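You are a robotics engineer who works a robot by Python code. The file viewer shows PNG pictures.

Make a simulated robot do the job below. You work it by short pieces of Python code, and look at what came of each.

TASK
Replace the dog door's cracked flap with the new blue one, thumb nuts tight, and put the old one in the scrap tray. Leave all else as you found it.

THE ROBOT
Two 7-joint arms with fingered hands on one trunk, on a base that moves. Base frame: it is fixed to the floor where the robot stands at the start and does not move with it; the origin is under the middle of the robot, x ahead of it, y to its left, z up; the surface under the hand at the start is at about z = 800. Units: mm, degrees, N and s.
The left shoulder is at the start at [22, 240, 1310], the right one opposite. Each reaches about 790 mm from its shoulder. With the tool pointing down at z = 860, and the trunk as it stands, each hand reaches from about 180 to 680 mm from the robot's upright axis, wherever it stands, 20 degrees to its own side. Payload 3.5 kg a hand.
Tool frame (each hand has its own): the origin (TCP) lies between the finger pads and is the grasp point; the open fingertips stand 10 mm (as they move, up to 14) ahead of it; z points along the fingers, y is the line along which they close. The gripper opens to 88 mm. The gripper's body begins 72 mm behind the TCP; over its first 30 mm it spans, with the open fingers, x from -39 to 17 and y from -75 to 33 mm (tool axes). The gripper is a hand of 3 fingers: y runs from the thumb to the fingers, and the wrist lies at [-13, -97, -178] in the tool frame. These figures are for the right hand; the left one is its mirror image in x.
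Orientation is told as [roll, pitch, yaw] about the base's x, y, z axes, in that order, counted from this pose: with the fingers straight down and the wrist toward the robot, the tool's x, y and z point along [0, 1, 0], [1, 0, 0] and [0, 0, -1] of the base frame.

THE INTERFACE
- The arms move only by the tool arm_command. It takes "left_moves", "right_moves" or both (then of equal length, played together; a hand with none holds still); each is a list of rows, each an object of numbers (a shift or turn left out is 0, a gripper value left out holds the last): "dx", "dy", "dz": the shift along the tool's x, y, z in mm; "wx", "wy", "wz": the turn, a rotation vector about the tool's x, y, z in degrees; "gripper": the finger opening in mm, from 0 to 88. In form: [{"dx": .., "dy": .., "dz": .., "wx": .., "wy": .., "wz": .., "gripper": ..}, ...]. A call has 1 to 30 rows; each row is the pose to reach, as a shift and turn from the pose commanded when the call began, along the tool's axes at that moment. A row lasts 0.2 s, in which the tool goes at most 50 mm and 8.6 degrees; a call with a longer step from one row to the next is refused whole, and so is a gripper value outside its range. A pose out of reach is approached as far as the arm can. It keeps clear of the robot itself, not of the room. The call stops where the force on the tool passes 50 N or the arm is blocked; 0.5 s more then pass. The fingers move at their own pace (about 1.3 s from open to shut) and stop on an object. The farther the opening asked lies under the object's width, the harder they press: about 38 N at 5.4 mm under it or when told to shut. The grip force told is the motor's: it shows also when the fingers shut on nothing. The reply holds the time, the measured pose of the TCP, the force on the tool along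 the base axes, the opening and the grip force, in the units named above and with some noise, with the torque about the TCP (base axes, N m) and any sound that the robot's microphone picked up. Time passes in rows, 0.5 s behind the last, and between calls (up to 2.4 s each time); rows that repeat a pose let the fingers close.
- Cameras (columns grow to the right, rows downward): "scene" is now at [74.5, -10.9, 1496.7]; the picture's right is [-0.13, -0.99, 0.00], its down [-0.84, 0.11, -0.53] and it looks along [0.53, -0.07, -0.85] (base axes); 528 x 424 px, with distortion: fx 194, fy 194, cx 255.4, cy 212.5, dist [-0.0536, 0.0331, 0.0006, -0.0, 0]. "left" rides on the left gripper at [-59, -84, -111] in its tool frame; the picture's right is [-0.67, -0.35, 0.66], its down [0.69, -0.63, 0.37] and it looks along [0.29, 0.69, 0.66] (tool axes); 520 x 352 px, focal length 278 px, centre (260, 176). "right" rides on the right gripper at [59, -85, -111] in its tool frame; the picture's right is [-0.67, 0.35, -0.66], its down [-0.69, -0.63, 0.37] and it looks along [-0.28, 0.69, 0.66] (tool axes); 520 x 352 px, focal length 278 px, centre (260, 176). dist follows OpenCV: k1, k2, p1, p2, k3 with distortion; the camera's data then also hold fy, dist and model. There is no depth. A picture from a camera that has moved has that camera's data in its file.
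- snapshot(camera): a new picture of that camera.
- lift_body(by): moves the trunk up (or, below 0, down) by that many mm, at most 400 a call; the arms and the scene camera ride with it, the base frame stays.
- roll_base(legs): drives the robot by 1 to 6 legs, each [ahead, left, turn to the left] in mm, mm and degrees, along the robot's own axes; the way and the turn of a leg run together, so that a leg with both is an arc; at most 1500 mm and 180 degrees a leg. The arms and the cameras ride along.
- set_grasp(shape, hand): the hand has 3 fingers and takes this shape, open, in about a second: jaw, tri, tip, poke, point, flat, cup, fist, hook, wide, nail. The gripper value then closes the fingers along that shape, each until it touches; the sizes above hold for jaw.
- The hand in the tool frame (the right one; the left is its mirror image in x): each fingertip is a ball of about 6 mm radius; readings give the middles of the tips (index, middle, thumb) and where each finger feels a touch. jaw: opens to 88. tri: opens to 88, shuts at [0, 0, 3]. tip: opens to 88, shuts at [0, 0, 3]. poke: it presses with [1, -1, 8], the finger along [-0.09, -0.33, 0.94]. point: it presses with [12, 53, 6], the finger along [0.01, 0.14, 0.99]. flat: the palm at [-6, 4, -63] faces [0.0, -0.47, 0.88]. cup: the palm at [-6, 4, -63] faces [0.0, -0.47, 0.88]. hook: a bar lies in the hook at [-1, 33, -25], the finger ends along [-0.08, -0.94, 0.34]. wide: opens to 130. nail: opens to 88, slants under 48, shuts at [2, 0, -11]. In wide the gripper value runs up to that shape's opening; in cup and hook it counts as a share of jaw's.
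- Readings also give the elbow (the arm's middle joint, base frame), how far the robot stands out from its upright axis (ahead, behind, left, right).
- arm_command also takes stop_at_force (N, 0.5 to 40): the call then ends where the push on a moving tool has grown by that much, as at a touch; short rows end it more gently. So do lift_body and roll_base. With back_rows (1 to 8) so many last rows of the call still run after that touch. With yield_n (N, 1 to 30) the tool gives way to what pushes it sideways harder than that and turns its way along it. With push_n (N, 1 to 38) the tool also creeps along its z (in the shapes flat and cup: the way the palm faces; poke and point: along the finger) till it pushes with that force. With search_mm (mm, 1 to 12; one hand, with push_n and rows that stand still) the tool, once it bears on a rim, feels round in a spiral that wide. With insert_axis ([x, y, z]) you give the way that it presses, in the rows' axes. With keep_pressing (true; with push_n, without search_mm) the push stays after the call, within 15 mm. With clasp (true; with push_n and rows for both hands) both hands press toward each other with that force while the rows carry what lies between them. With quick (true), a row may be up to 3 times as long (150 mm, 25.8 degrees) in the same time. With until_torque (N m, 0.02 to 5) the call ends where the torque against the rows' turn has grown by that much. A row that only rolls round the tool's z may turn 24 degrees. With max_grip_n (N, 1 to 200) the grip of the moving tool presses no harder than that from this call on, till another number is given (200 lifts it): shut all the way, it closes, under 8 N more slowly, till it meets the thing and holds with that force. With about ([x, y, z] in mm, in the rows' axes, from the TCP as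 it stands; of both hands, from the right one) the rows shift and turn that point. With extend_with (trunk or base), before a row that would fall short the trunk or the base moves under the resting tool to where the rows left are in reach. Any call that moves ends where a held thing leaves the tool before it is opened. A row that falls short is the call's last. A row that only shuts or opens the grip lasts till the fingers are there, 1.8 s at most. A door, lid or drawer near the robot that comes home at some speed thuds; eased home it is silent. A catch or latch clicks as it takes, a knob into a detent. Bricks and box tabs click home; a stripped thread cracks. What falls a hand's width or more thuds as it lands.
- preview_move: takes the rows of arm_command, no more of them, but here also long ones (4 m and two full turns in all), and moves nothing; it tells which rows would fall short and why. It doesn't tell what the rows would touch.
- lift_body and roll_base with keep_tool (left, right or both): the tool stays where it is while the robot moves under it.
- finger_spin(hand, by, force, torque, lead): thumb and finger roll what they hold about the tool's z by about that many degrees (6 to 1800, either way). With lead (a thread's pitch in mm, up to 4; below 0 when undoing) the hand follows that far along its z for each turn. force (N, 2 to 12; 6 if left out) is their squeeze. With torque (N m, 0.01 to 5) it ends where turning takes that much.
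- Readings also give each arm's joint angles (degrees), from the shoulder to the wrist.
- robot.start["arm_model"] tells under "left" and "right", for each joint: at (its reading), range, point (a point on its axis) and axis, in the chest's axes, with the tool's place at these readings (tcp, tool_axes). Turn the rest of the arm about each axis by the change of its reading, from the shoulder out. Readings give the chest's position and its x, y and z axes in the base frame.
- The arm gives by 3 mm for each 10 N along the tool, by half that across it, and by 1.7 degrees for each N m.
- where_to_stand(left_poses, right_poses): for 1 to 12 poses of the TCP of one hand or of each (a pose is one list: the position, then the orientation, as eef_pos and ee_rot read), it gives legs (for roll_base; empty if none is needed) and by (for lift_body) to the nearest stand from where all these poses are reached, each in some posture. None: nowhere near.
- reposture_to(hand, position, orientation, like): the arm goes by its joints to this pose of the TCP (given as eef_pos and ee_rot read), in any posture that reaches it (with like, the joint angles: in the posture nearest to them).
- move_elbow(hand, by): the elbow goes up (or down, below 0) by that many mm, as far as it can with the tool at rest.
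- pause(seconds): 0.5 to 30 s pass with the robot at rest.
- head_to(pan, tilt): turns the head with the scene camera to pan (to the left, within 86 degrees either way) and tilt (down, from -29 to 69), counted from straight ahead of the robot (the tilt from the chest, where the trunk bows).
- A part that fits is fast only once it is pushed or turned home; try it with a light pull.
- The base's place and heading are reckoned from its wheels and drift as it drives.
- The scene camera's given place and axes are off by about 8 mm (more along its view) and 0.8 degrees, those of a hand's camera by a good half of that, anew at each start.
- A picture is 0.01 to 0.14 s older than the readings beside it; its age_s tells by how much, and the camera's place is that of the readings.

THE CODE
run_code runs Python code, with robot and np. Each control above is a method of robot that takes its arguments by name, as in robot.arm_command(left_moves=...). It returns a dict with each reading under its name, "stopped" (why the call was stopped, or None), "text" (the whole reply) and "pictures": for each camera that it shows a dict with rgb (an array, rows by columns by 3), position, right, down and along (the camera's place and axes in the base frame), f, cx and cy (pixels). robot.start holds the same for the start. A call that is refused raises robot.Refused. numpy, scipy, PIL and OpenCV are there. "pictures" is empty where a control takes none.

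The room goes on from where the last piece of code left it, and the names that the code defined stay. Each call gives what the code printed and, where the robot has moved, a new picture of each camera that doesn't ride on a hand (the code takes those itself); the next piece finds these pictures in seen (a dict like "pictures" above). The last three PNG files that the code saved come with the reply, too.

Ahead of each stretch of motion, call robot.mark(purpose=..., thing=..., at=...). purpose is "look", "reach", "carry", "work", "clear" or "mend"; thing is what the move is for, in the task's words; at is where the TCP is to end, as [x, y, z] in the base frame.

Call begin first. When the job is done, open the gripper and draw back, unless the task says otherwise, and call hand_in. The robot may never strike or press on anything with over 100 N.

Request:
begin()

```text
The code runs in /workdir/runs/start0.
time_s: 0.0
left_eef_pos: [390.4, 108.3, 1057.3]
left_ee_rot: [0.0, 0.1, 0.0]
left_ft_force: [-0.3, 0.1, 0.3]
left_wrist_torque: [-0.03, -0.02, 0.03]
left_opening: 87.4
left_gripper_force: 0.2
left_shape: jaw
left_fingertips: [[-5.4, 49.2, 2.5], [8.6, 49.9, 2.4], [0.1, -50.2, 1.1]]
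left_joint angles: [21.1, 10.1, -25.8, 129.3, 54.8, -143.2, 88.9]
left_elbow: [150.5, 271.2, 1038.9]
right_eef_pos: [447.6, -338.0, 964.0]
right_ee_rot: [0.0, 0.1, 0.1]
right_ft_force: [-0.5, 1.1, -0.6]
right_wrist_torque: [-0.04, 0.0, 0.01]
right_opening: 87.6
right_gripper_force: 0.1
right_shape: jaw
right_fingertips: [[5.0, 48.9, 2.0], [-8.4, 50.0, 2.8], [-0.4, -50.4, 0.4]]
right_joint angles: [7.4, 28.7, 1.9, 109.3, 52.4, -92.4, 37.4]
right_elbow: [79.9, -382.5, 1050.4]
trunk travel left (down, up): [-383.0, 72.0]
robot x, y, heading: [-1.4, 0.1, -0.1]
stands out: [512.0, 253.0, 340.0, 451.0]
chest position: [-23.8, -1.4, 1307.5]
chest axes: [[0.9999, 0.0, -0.0164], [0.0, 1.0, 0.0008], [0.0164, -0.0008, 0.9999]]
head pan, tilt: [-7.4, 56.9]
at 0 s; pictures: scene
```

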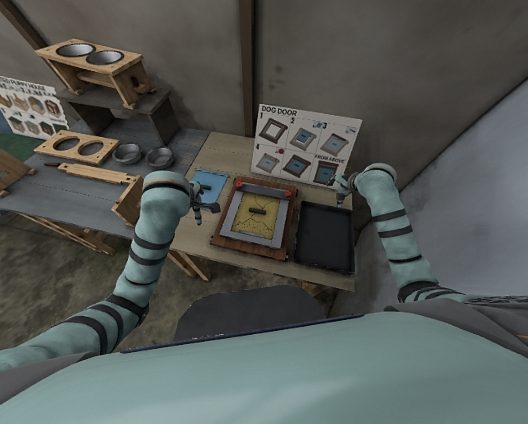

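```python
from PIL import Image
import cv2, json
print(robot.start.keys())
def save(pic,name,scale=1,crop=None):
    im=Image.fromarray(np.asarray(pic['rgb']).astype(np.uint8))
    if crop: im=im.crop(crop)
    if scale!=1: im=im.resize((int(im.width*scale),int(im.height*scale)),Image.LANCZOS)
    im.save(name)
P={}
for c in ['scene','left','right']:
    r=robot.snapshot(camera=c)
    print(r.keys())
    p=r['pictures'][c]; P[c]=p
    print({k:v for k,v in p.items() if k!='rgb'})
save(P['scene'],'s.png',5,(170,90,380,290))
save(P['left'],'l.png',2)
save(P['right'],'r.png',2)
print(robot.start['arm_model'])
```

```text
dict_keys(['stopped', 'text', 'time_s', 'left_eef_pos', 'left_ee_rot', 'left_ft_force', 'left_wrist_torque', 'left_opening', 'left_gripper_force', 'left_shape', 'left_fingertips', 'left_joint angles', 'left_elbow', 'right_eef_pos', 'right_ee_rot', 'right_ft_force', 'right_wrist_torque', 'right_opening', 'right_gripper_force', 'right_shape', 'right_fingertips', 'right_joint angles', 'right_elbow', 'trunk travel left (down, up)', 'robot x, y, heading', 'stands out', 'chest position', 'chest axes', 'head pan, tilt', 'pictures', 'arm_model'])
dict_keys(['stopped', 'text', 'taken', 'pictures'])
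{'position': array([  74.5,  -10.9, 1496.7]), 'right': array([-0.1287, -0.9917,  0.0014]), 'down': array([-0.8398,  0.1082, -0.532 ]), 'along': array([ 0.5275, -0.0696, -0.8467]), 'f': 194.0, 'cx': 255.4, 'cy': 212.5, 'fy': 194.0, 'dist': array([-0.0536,  0.0331,  0.0006, -0.    ,  0.    ]), 'model': 'radial', 'age_s': 0.041}
dict_keys(['stopped', 'text', 'taken', 'pictures'])
{'position': array([ 306.2,   49.7, 1168.9]), 'right': array([-0.3491, -0.6692, -0.656 ]), 'down': array([-0.6282,  0.6866, -0.366 ]), 'along': array([ 0.6953,  0.2843, -0.6601]), 'f': 277.8, 'cx': 260.0, 'cy': 176.0, 'age_s': 0.024}
dict_keys(['stopped', 'text', 'taken', 'pictures'])
{'position': array([ 364.4, -278.7, 1074.2]), 'right': array([ 0.3488, -0.6708,  0.6545]), 'down': array([-0.6304, -0.6846, -0.3658]), 'along': array([ 0.6935, -0.2851, -0.6616]), 'f': 277.8, 'cx': 260.0, 'cy': 176.0, 'age_s': 0.052}
{'left': {'at': [21.12, 10.14, -25.82, 129.3, 54.83, -143.16, 88.92], 'range': [[-66.0, 170.0], [-23.0, 147.0], [-147.0, 147.0], [2.0, 144.0], [-164.0, 164.0], [-164.0, 164.0], [-172.0, 172.0]], 'point': [[38.2, 174.0, 1.0], [45.4, 241.0, 2.3], [77.8, 255.1, -80.9], [177.2, 272.7, -268.2], [237.4, 220.6, -214.8], [316.6, 122.7, -66.7], [350.4, 122.6, -110.1]], 'axis': [[0.0004, -0.9556, -0.2948], [0.9323, -0.1063, 0.3456], [-0.3589, -0.1556, 0.9203], [-0.4457, -0.8377, -0.3155], [-0.4073, 0.5036, -0.7619], [-0.9903, -0.0165, -0.138], [-0.615, 0.0007, 0.7885]], 'slides': [False, False, False, False, False, False, False], 'tcp': [416.4, 109.8, -242.9], 'tool_axes': [[-0.0001, 1.0, -0.0009], [0.9999, 0.0001, 0.0166], [0.0166, -0.0009, -0.9999]]}, 'right': {'at': [7.41, 28.7, 1.89, 109.26, 52.41, -92.42, 37.36], 'range': [[-66.0, 170.0], [-23.0, 147.0], [-147.0, 147.0], [2.0, 144.0], [-164.0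, 164.0], [-164.0, 164.0], [-172.0, 172.0]], 'point': [[38.2, -172.0, 1.3], [40.8, -239.4, 1.5], [52.3, -282.6, -77.0], [107.8, -383.2, -256.1], [202.4, -380.9, -240.1], [375.9, -348.5, -158.6], [409.7, -348.5, -202.0]], 'axis': [[-0.0004, -0.9551, 0.2962], [-0.9915, -0.0382, -0.1245], [0.1276, -0.4784, -0.8688], [-0.0591, -0.8781, 0.4749], [0.8926, 0.1666, 0.419], [0.722, -0.6883, -0.0706], [0.6151, -0.0006, -0.7885]], 'slides': [False, False, False, False, False, False, False], 'tcp': [475.7, -336.0, -334.8], 'tool_axes': [[0.0, 1.0, -0.0008], [0.9999, 0.0, 0.0167], [0.0167, -0.0008, -0.9999]]}}
at 0 s; pictures: s.png, l.png, r.png
```

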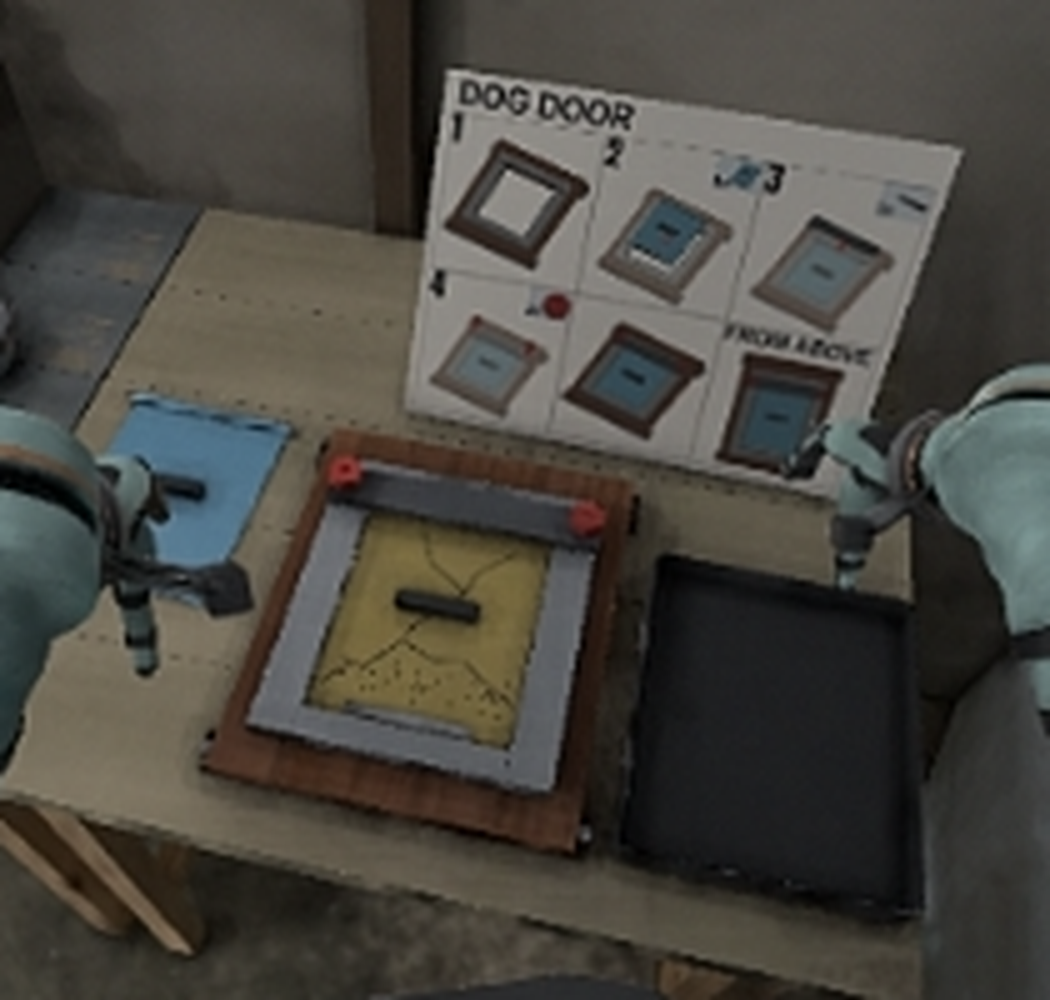

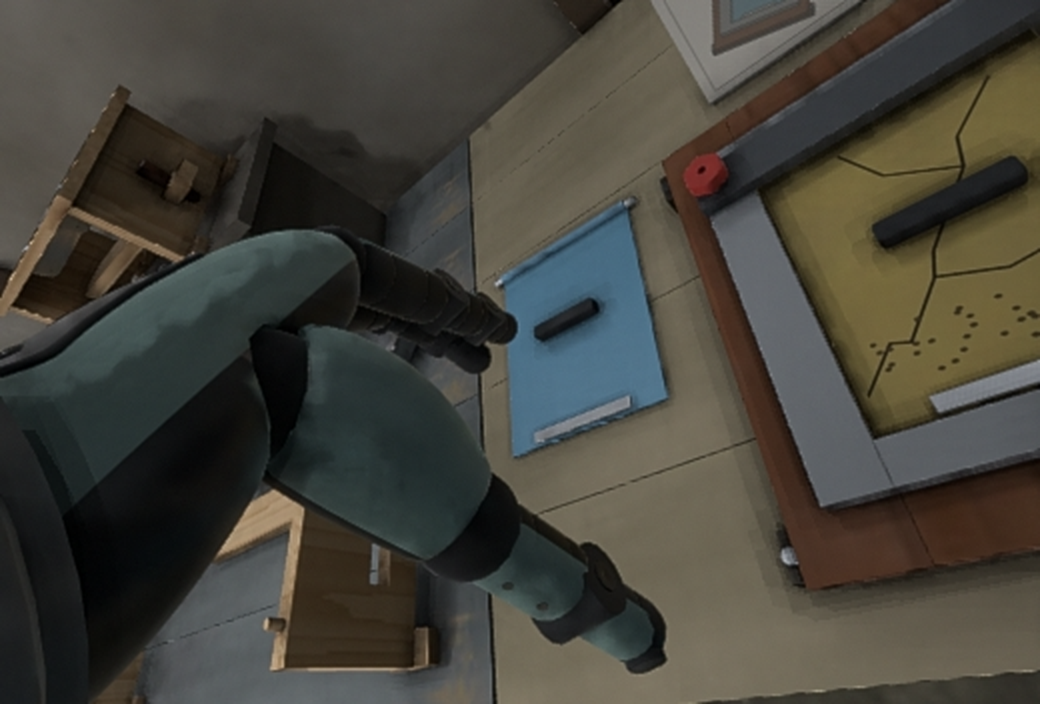

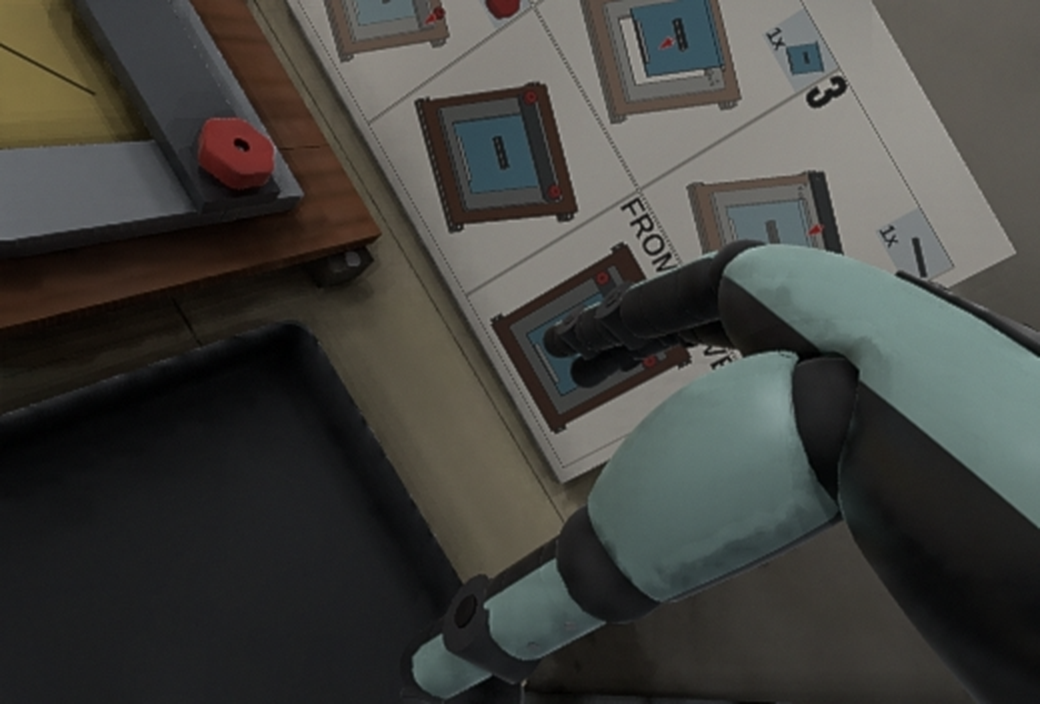

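```python
def avgpic(c,n=6):
    ps=[robot.snapshot(camera=c)['pictures'][c] for i in range(n)]
    p=dict(ps[-1]); p['rgb']=np.mean([q['rgb'].astype(float) for q in ps],0)
    for k in ['position','right','down','along']: p[k]=np.mean([q[k] for q in ps],0)
    return p
from PIL import ImageDraw
def zoom(p,name,crop,scale,gamma=0.7,grid=10,pts=None):
    a=np.clip(np.asarray(p['rgb'],float)/255,0,1)**gamma*255
    im=Image.fromarray(a.astype(np.uint8)).crop(crop)
    im=im.resize((int(im.width*scale),int(im.height*scale)),Image.BICUBIC)
    d=ImageDraw.Draw(im)
    if grid:
        for u in range((crop[0]//grid+1)*grid,crop[2],grid):
            x=(u+0.5-crop[0])*scale; d.line([(x,0),(x,8)],fill=(255,255,0)); d.text((x+2,8),str(u),fill=(255,255,0))
        for v in range((crop[1]//grid+1)*grid,crop[3],grid):
            y=(v+0.5-crop[1])*scale; d.line([(0,y),(8,y)],fill=(255,255,0)); d.text((10,y-5),str(v),fill=(255,255,0))
    if pts is not None:
        for q in pts:
            x=(q[0]+0.5-crop[0])*scale;y=(q[1]+0.5-crop[1])*scale
            d.line([(x-5,y),(x+5,y)],fill=(0,255,0));d.line([(x,y-5),(x,y+5)],fill=(0,255,0))
    im.save(name)
def ray(p,u,v):
    x=(u-p['cx'])/p['f'];y=(v-p['cy'])/p.get('fy',p['f'])
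    if 'dist' in p:
        K=np.array([[p['f'],0,p['cx']],[0,p['fy'],p['cy']],[0,0,1]])
        x,y=cv2.undistortPoints(np.array([[[u,v]]],float),K,np.array(p['dist'],float))[0,0]
    d=p['right']*x+p['down']*y+p['along']; return np.array(p['position'],float),d/np.linalg.norm(d)
def onz(p,u,v,z):
    o,d=ray(p,u,v); return o+d*(z-o[2])/d[2]
def proj(p,X):
    q=np.array(X,float)-p['position']; x=q@p['right']/(q@p['along']);y=q@p['down']/(q@p['along'])
    if 'dist' in p:
        k1,k2,p1,p2,k3=p['dist'];r2=x*x+y*y;g=1+k1*r2+k2*r2*r2+k3*r2**3
        x,y=x*g+2*p1*x*y+p2*(r2+2*x*x),y*g+p1*(r2+2*y*y)+2*p2*x*y
    return np.array([p['cx']+p['f']*x,p['cy']+p.get('fy',p['f'])*y])
def tri(*obs):
    A=np.zeros((3,3));b=np.zeros(3);rs=[]
    for p,u,v in obs:
        o,d=ray(p,u,v);M=np.eye(3)-np.outer(d,d);A+=M;b+=M@o;rs.append((o,d))
    X=np.linalg.solve(A,b)
    return X,[round(float(np.linalg.norm(np.cross(X-o,d))),1) for o,d in rs]
np.set_printoptions(precision=1,suppress=True)
S0=avgpic('scene');L0=avgpic('left');R0=avgpic('right')
zoom(S0,'s.png',(185,160,365,280),7)
zoom(L0,'l.png',(230,0,520,310),4,grid=20)
zoom(R0,'r.png',(0,0,300,220),4,grid=20)
```

```text
at 0 s; pictures: s.png, l.png, r.png
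```

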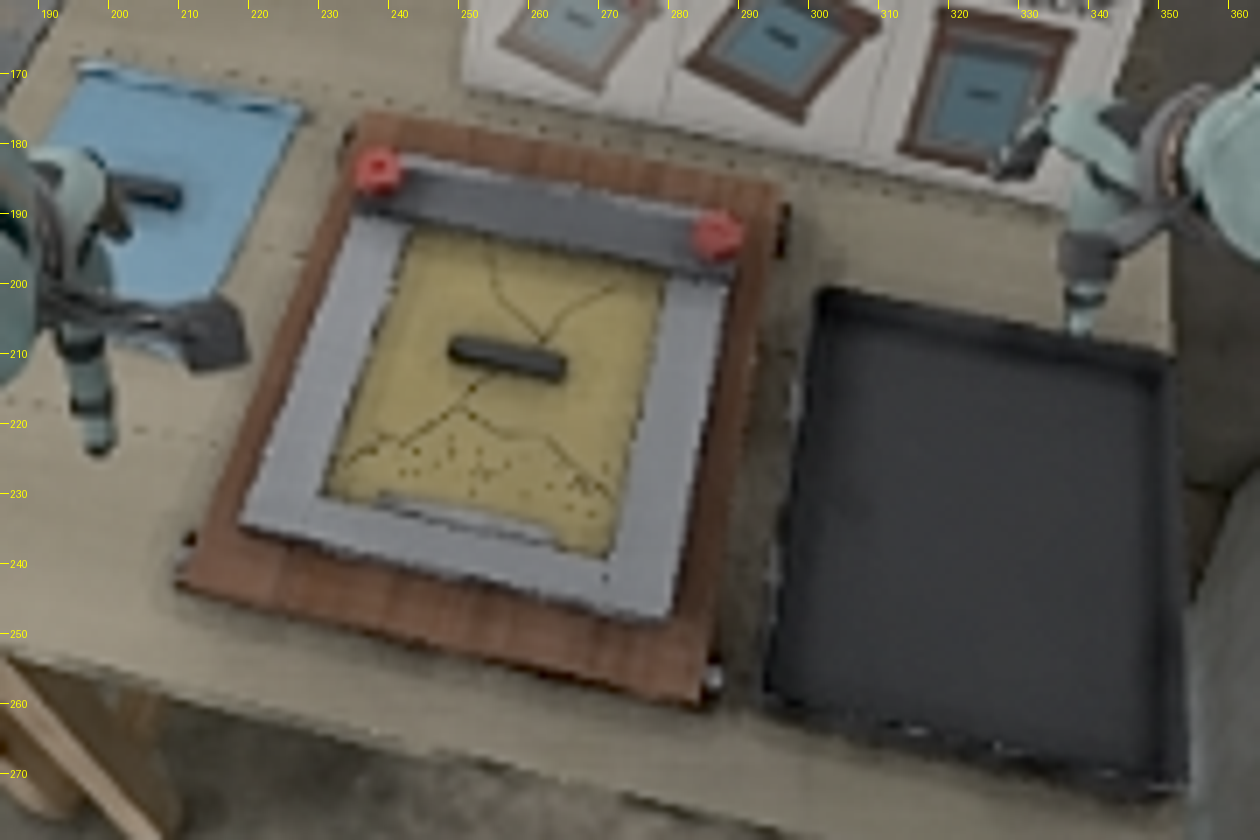

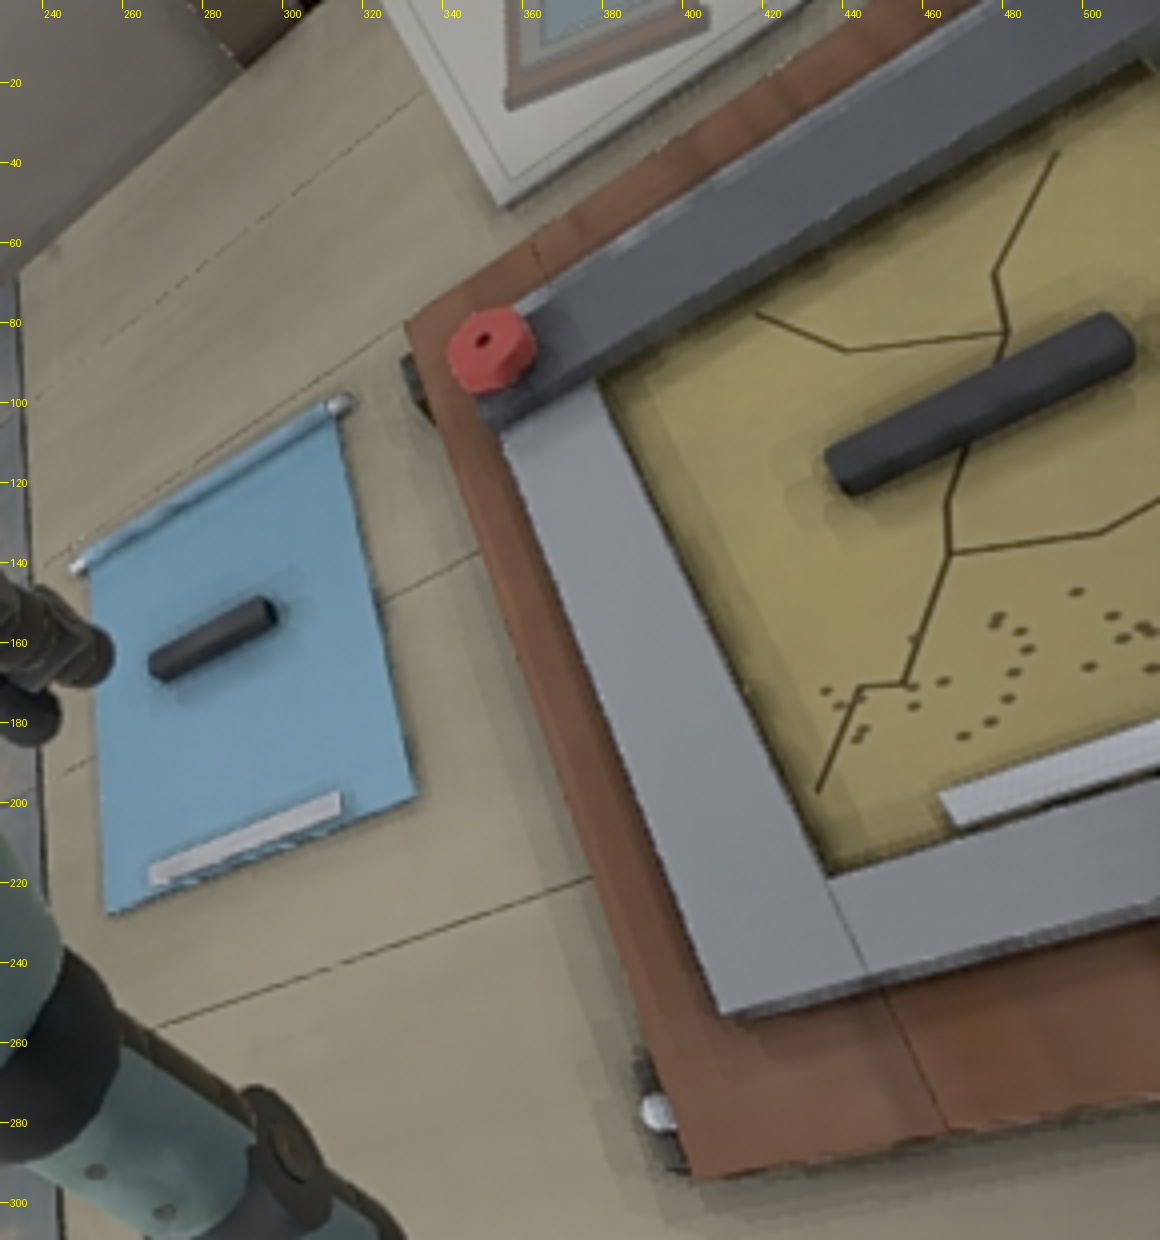

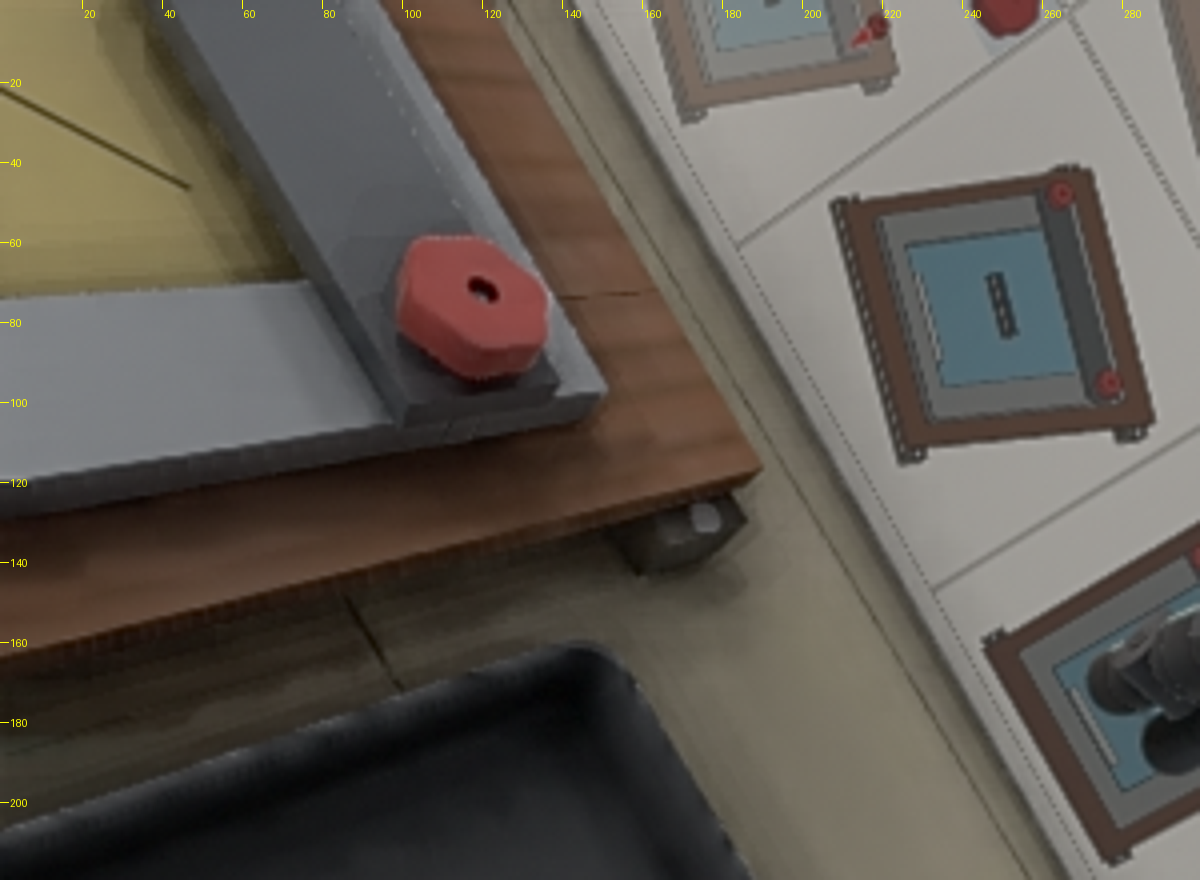

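```python
s=lambda x,y:(S0,185+x/7-.5,160+y/7-.5)
l=lambda x,y:(L0,230+x/4-.5,y/4-.5)
r_=lambda x,y:(R0,x/4-.5,y/4-.5)
F={'Lnut':[s(379,170),l(484,340)],'Rnut':[s(718,233),r_(483,289)],
'crackR':[s(620,286),l(1057,153),r_(190,188)],'crackR LR':[l(1057,153),r_(190,188)],
'crackY':[s(543,338),l(1006,333)],'crack2':[s(463,406),l(949,552)],
'frameNL':[s(240,523),l(722,1013)],'innerNL':[s(321,496),l(830,877)],
'woodNL':[s(180,584),l(695,1176)],'woodFL':[s(361,112),l(405,323)],'woodFR':[s(780,184),r_(762,467)],
'innerFR':[s(668,276),r_(305,281)],'innerFL':[s(410,227),l(595,380)],
'blue pinR':[s(303,117),l(345,404)],'blue pinL':[s(80,68),l(76,567)],
'bluehandleR':[s(180,195),l(268,608)],'oldhandleL':[s(452,348),l(838,470)],'oldhandleR':[s(563,368),l(1118,335)],
'trayFL':[s(820,289),r_(590,645)],'sheetL':[s(463,85),l(507,206)]}
for k,v in F.items(): print(k,*tri(*v))
for nm,(x,y) in {'trayNL':(765,688),'trayNR':(1185,790),'trayFR':(1172,358),'trayFL':(820,289)}.items(): print(nm,onz(*s(x,y),825))
for nm,(x,y) in {'table front l':(0,655),'table front r':(780,835),'right edge':(1172,250)}.items(): print(nm,onz(*s(x,y),800))
zoom(S0,'s.png',(245,95,375,195),9)
zoom(R0,'r.png',(140,0,520,250),3.3,grid=20)
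```

```text
Lnut [602.9 -10.6 885.2] [0.3, 0.3]
Rnut [ 545.6 -204.   867.8] [1.0, 1.0]
crackR [ 535.1 -147.8  838.5] [1.9, 1.3, 0.7]
crackR LR [ 534.8 -148.9  839.2] [0.0, 0.0]
crackY [493.6 -92.9 853.5] [0.2, 0.2]
crack2 [463.6 -43.3 838.7] [0.2, 0.2]
frameNL [402.2  82.2 847.5] [0.1, 0.1]
innerNL [413.5  39.1 845.7] [0.2, 0.2]
woodNL [379.9 117.7 828.5] [0.2, 0.2]
woodFL [676.9  -4.4 854.6] [1.6, 1.6]
woodFR [ 616.2 -267.8  819. ] [0.9, 0.9]
innerFR [ 536.9 -175.4  840. ] [0.1, 0.1]
innerFL [578.3 -25.4 859.3] [0.1, 0.1]
blue pinR [705.6  33.5 823.9] [2.7, 2.7]
blue pinL [790.5 189.4 808. ] [0.8, 0.8]
bluehandleR [679.3 122.6 791.1] [1.0, 1.0]
oldhandleL [492.7 -40.9 856.6] [0.9, 0.9]
oldhandleR [ 469.3 -100.4  858.6] [0.1, 0.1]
trayFL [ 529.6 -271.5  819.2] [0.5, 0.5]
sheetL [729.3 -75.2 814.7] [2.3, 2.3]
trayNL [ 285.5 -177.8  825. ]
trayNR [ 206.2 -373.3  825. ]
trayFR [ 450.8 -466.1  825. ]
trayFL [ 526.3 -269.4  825. ]
table front l [363.5 220.5 800. ]
table front r [ 217.6 -174.1  800. ]
right edge [ 544.7 -516.2  800. ]
at 0 s; pictures: s.png, r.png
```

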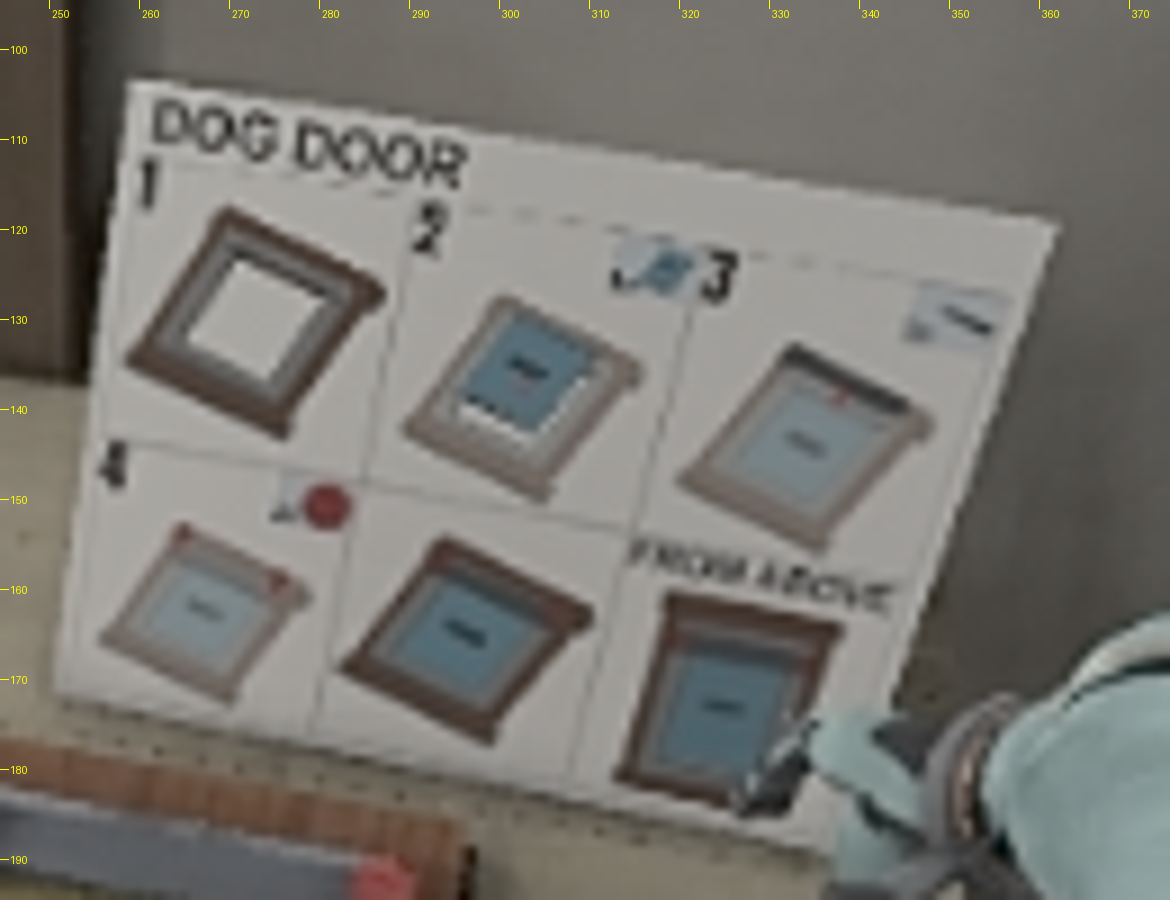

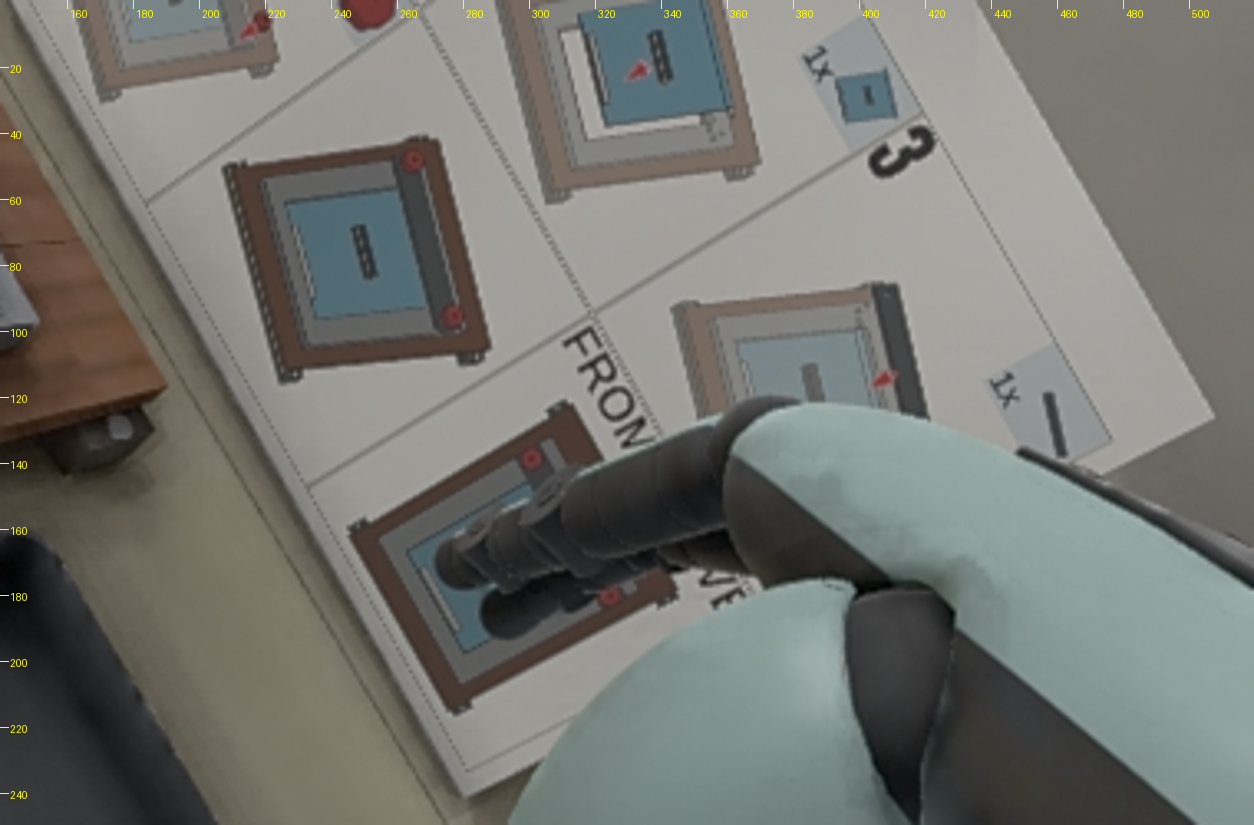

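```python
for k,z in [('Lnut',866),('Rnut',866),('crackR',838),('frameNL',842),('innerNL',842),('innerFL',842),('innerFR',842),('woodNL',830),('woodFL',830),('woodFR',830),('blue pinR',805),('blue pinL',805),('bluehandleR',818),('oldhandleL',852),('oldhandleR',852),('sheetL',800)]:
    print(k,[onz(*o,z) for o in F[k]])
def ortho(p,z,c,yaw,w,h,res=0.5,gamma=0.7):
    # overhead: image up = ahead direction at yaw
    a=np.radians(yaw);ex=np.array([np.cos(a),np.sin(a),0]);ey=np.array([-np.sin(a),np.cos(a),0])
    U,V=np.meshgrid((np.arange(int(w/res))+.5)*res-w/2,(np.arange(int(h/res))+.5)*res-h/2)
    X=np.array([c[0],c[1],z])+(-U[...,None])*ey+(-V[...,None])*ex
    q=X-p['position'];zz=q@p['along'];x=q@p['right']/zz;y=q@p['down']/zz
    if 'dist' in p:
        k1,k2,p1,p2,k3=p['dist'];r2=x*x+y*y;g=1+k1*r2+k2*r2*r2+k3*r2**3
        x,y=x*g+2*p1*x*y+p2*(r2+2*x*x),y*g+p1*(r2+2*y*y)+2*p2*x*y
    u=(p['cx']+p['f']*x).astype(np.float32);v=(p['cy']+p['f']*y).astype(np.float32)
    u[zz<1]=-10
    img=(np.clip(np.asarray(p['rgb'],float)/255,0,1)**gamma*255).astype(np.float32)
    return np.clip(cv2.remap(img,u,v,cv2.INTER_CUBIC),0,255).astype(np.uint8)
Image.fromarray(ortho(S0,800,(520,-100),0,1000,800,0.8)).save('s.png')
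Image.fromarray(ortho(L0,842,(520,-60),-20,600,500,0.5)).save('l.png')
Image.fromarray(ortho(R0,866,(545,-204),-20,160,160,0.2)).save('r.png')
```

```text
Lnut [array([619.2, -10.8, 866. ]), array([623.3, -14.6, 866. ])]
Rnut [array([ 545.7, -204.2,  866. ]), array([ 548.5, -203.3,  866. ])]
crackR [array([ 534.9, -146. ,  838. ]), array([ 535.7, -149.6,  838. ]), array([ 535.7, -148.3,  838. ])]
frameNL [array([405. ,  83.1, 842. ]), array([403.9,  82.7, 842. ])]
innerNL [array([415.6,  39.2, 842. ]), array([414.6,  39.2, 842. ])]
innerFL [array([592.1, -25.8, 842. ]), array([593.4, -29.7, 842. ])]
innerFR [array([ 535.7, -174.9,  842. ]), array([ 535.3, -176.3,  842. ])]
woodNL [array([379.2, 117.5, 830. ]), array([379.5, 117.2, 830. ])]
woodFL [array([701.7,  -3. , 830. ]), array([704. ,  -9.7, 830. ])]
woodFR [array([ 606.4, -263.2,  830. ]), array([ 606.4, -268.5,  830. ])]
blue pinR [array([725.8,  37. , 805. ]), array([724.6,  30.5, 805. ])]
blue pinL [array([793.4, 191. , 805. ]), array([794.8, 189.8, 805. ])]
bluehandleR [array([656.4, 118.4, 818. ]), array([652.6, 116.4, 818. ])]
oldhandleL [array([494.6, -41. , 852. ]), array([496.6, -42.6, 852. ])]
oldhandleR [array([ 473.3, -101.3,  852. ]), array([ 472.9, -103.6,  852. ])]
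sheetL [array([746.2, -75.5, 800. ]), array([743.7, -81.2, 800. ])]
at 0 s; pictures: s.png, l.png, r.png
```

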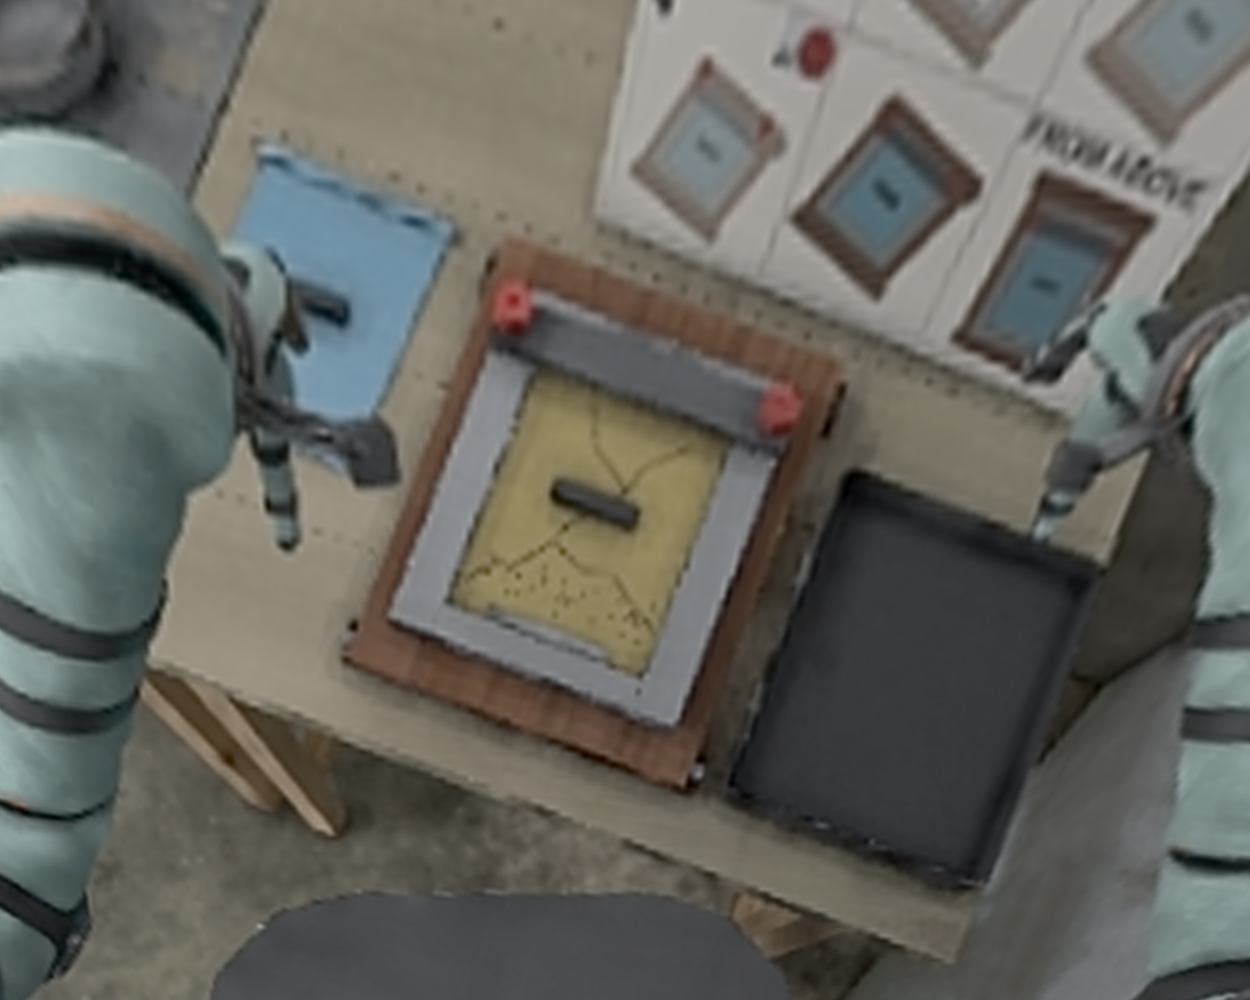

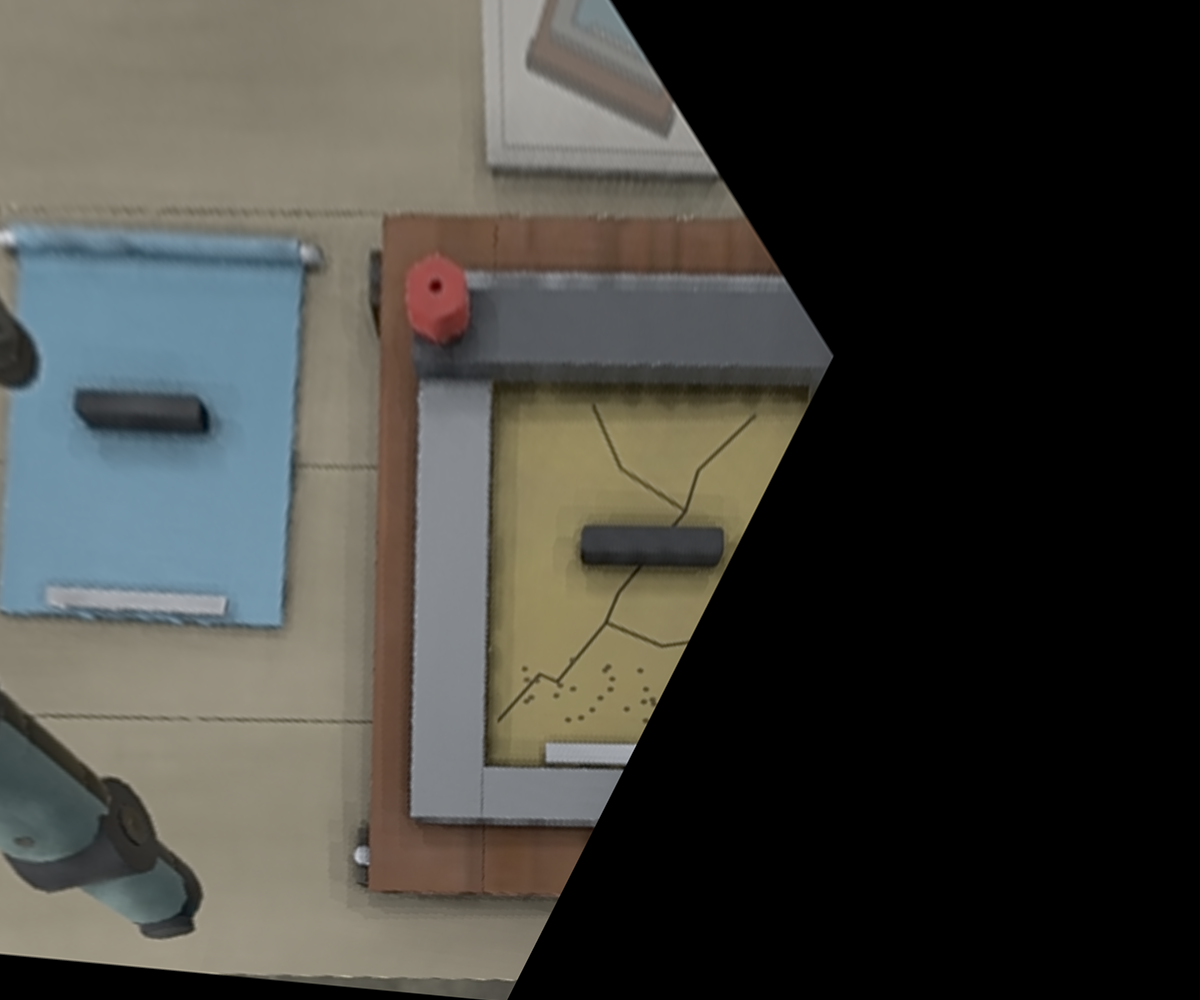

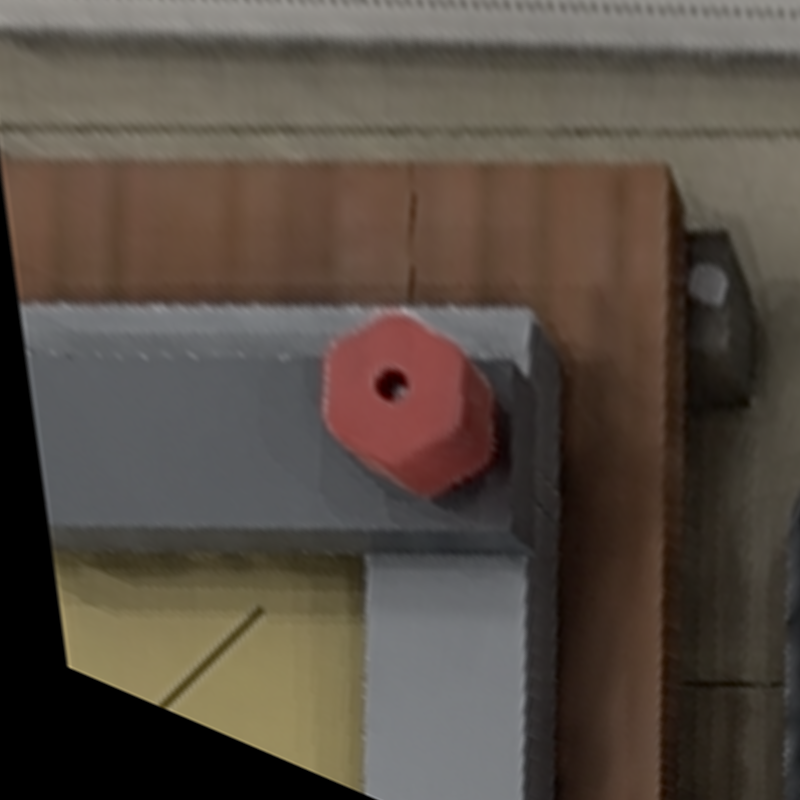

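```python
from scipy.spatial.transform import Rotation as Rot, Slerp
B0=np.array([[0,1,0],[1,0,0],[0,0,-1]],float).T
def Rof(rpy): return Rot.from_euler('xyz',rpy,degrees=True).as_matrix()@B0
def rpyof(R): return Rot.from_matrix(R@B0.T).as_euler('xyz',degrees=True)
ST=dict(robot.start)
def pose(h): return np.array(ST[h+'_eef_pos'],float),Rof(ST[h+'_ee_rot'])
def row(p0,R0_,p,R,g=None):
    d=R0_.T@(np.array(p,float)-p0);w=Rot.from_matrix(R0_.T@R).as_rotvec(degrees=True)
    r=dict(dx=float(d[0]),dy=float(d[1]),dz=float(d[2]),wx=float(w[0]),wy=float(w[1]),wz=float(w[2]))
    if g is not None: r['gripper']=float(g)
    return r
def prev(h,ps):
    p0,Rr=pose(h)
    r=robot.preview_move(**{h+'_moves':[row(p0,Rr,q[:3],Rof(q[3:])) for q in ps]})
    print(h,r['text'])
Lp=[[621,-12,860,0,0,-50],[621,-12,900,0,0,-50],[665,150,812,0,0,-23],[665,150,900,0,0,-23],[585,-108,845,0,0,-21],[485,-72,850,0,0,-21],[460,220,803,0,0,-21]]
Rp=[[547,-204,860,0,0,10],[485,-72,850,0,0,-21],[370,-320,820,0,0,-21],[570,-350,806,0,0,10],[585,-108,845,0,0,-21]]
r=robot.where_to_stand(left_poses=Lp,right_poses=Rp);print(r['text'] if r else r)
for q in Lp: prev('left',[q])
for q in Rp: prev('right',[q])
```

```text
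legs: [[0.0, 0.0, -15.0]]
by: -200.0
left left hand would fall short: row 1 (row 1: the arm is stretched; short by 34.0 mm and 5.0 degrees; the last pose is in reach with the trunk moved by -150.0 mm; with extend_with the robot looks for a place from which the rows are in reach)
left fingertips at the last pose, as now bent (base frame): [[648.0, -52.0, 860.0], [659.0, -44.0, 859.0], [588.0, 27.0, 861.0]]
left left hand would fall short: row 1 (row 1: the arm is stretched; short by 18.0 mm and 3.0 degrees; the last pose is in reach with the trunk moved by -150.0 mm; with extend_with the robot looks for a place from which the rows are in reach)
left fingertips at the last pose, as now bent (base frame): [[648.0, -52.0, 900.0], [659.0, -44.0, 899.0], [588.0, 27.0, 901.0]]
left left hand would fall short: row 1 (row 1: the arm is stretched; short by 51.0 mm and 3.0 degrees; the last pose is in reach with the trunk moved by -150.0 mm; with extend_with the robot looks for a place from which the rows are in reach)
left fingertips at the last pose, as now bent (base frame): [[707.0, 127.0, 812.0], [714.0, 139.0, 811.0], [618.0, 170.0, 813.0]]
left left hand would fall short: row 1 (row 1: the arm is stretched; short by 10.0 mm and 1.0 degrees; the last pose is in reach with the trunk moved by -100.0 mm; with extend_with the robot looks for a place from which the rows are in reach)
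left fingertips at the last pose, as now bent (base frame): [[707.0, 127.0, 900.0], [713.0, 139.0, 899.0], [618.0, 170.0, 901.0]]
left left hand would fall short: row 1 (row 1: the arm is stretched; short by 38.0 mm and 2.0 degrees; the last pose is in reach with the trunk moved by -150.0 mm; with extend_with the robot looks for a place from which the rows are in reach)
left fingertips at the last pose, as now bent (base frame): [[628.0, -129.0, 845.0], [634.0, -117.0, 844.0], [537.0, -89.0, 846.0]]
left every row is in reach
left fingertips at the last pose, as now bent (base frame): [[528.0, -94.0, 850.0], [534.0, -81.0, 849.0], [437.0, -53.0, 851.0]]
left every row is in reach
left fingertips at the last pose, as now bent (base frame): [[503.0, 198.0, 803.0], [509.0, 211.0, 802.0], [412.0, 239.0, 803.0]]
right every row is in reach
right fingertips at the last pose, as now bent (base frame): [[594.0, -190.0, 860.0], [597.0, -203.0, 859.0], [497.0, -211.0, 861.0]]
right every row is in reach
right fingertips at the last pose, as now bent (base frame): [[532.0, -84.0, 850.0], [528.0, -97.0, 849.0], [438.0, -53.0, 851.0]]
right every row is in reach
right fingertips at the last pose, as now bent (base frame): [[417.0, -332.0, 819.0], [413.0, -345.0, 818.0], [323.0, -301.0, 820.0]]
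right every row is in reach
right fingertips at the last pose, as now bent (base frame): [[617.0, -336.0, 806.0], [620.0, -349.0, 805.0], [520.0, -357.0, 807.0]]
right every row is in reach
right fingertips at the last pose, as now bent (base frame): [[632.0, -120.0, 845.0], [628.0, -133.0, 844.0], [538.0, -89.0, 846.0]]
at 0 s; pictures: scene
```

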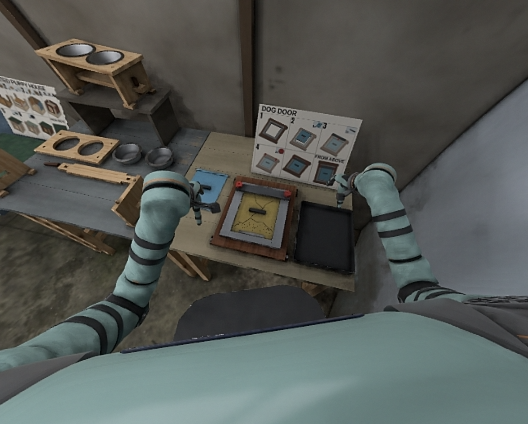

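```python
a=np.radians(-20.8);EU=np.array([np.cos(a),np.sin(a),0]);EV=np.array([-np.sin(a),np.cos(a),0])
uv=lambda X:np.array([np.dot(X,EU),np.dot(X,EV),X[2]])
for px in [(520,91),(440,155),(365,226)]:
    o,d=ray(S0,*px);print('corner az',np.degrees(np.arctan2(d[1],d[0])), uv(o), uv(d)/uv(d)[0]*100)
print('table back',uv(onz(S0,211,132,800)),uv(onz(S0,245,136,800)))
print('table right',uv(onz(S0,352,210,800)),uv(onz(S0,355,290,800)))
print('table left',uv(onz(S0,190,172,800)))
zoom(S0,'s.png',(140,180,528,400),3,grid=20)
```

```text
corner az -58.999178363977904 [  73.5   16.3 1496.7] [100.  -78.7 -39.4]
corner az -58.34165824767106 [  73.5   16.3 1496.7] [100.  -76.8 -68.9]
corner az -57.94668032307405 [  73.5   16.3 1496.7] [ 100.   -75.8 -149. ]
table back [978.1 496.7 800. ] [987. 294. 800.]
table right [ 609.5 -287.   800. ] [ 273.3 -289.2  800. ]
table left [653.9 484.7 800. ]
at 0 s; pictures: s.png
```

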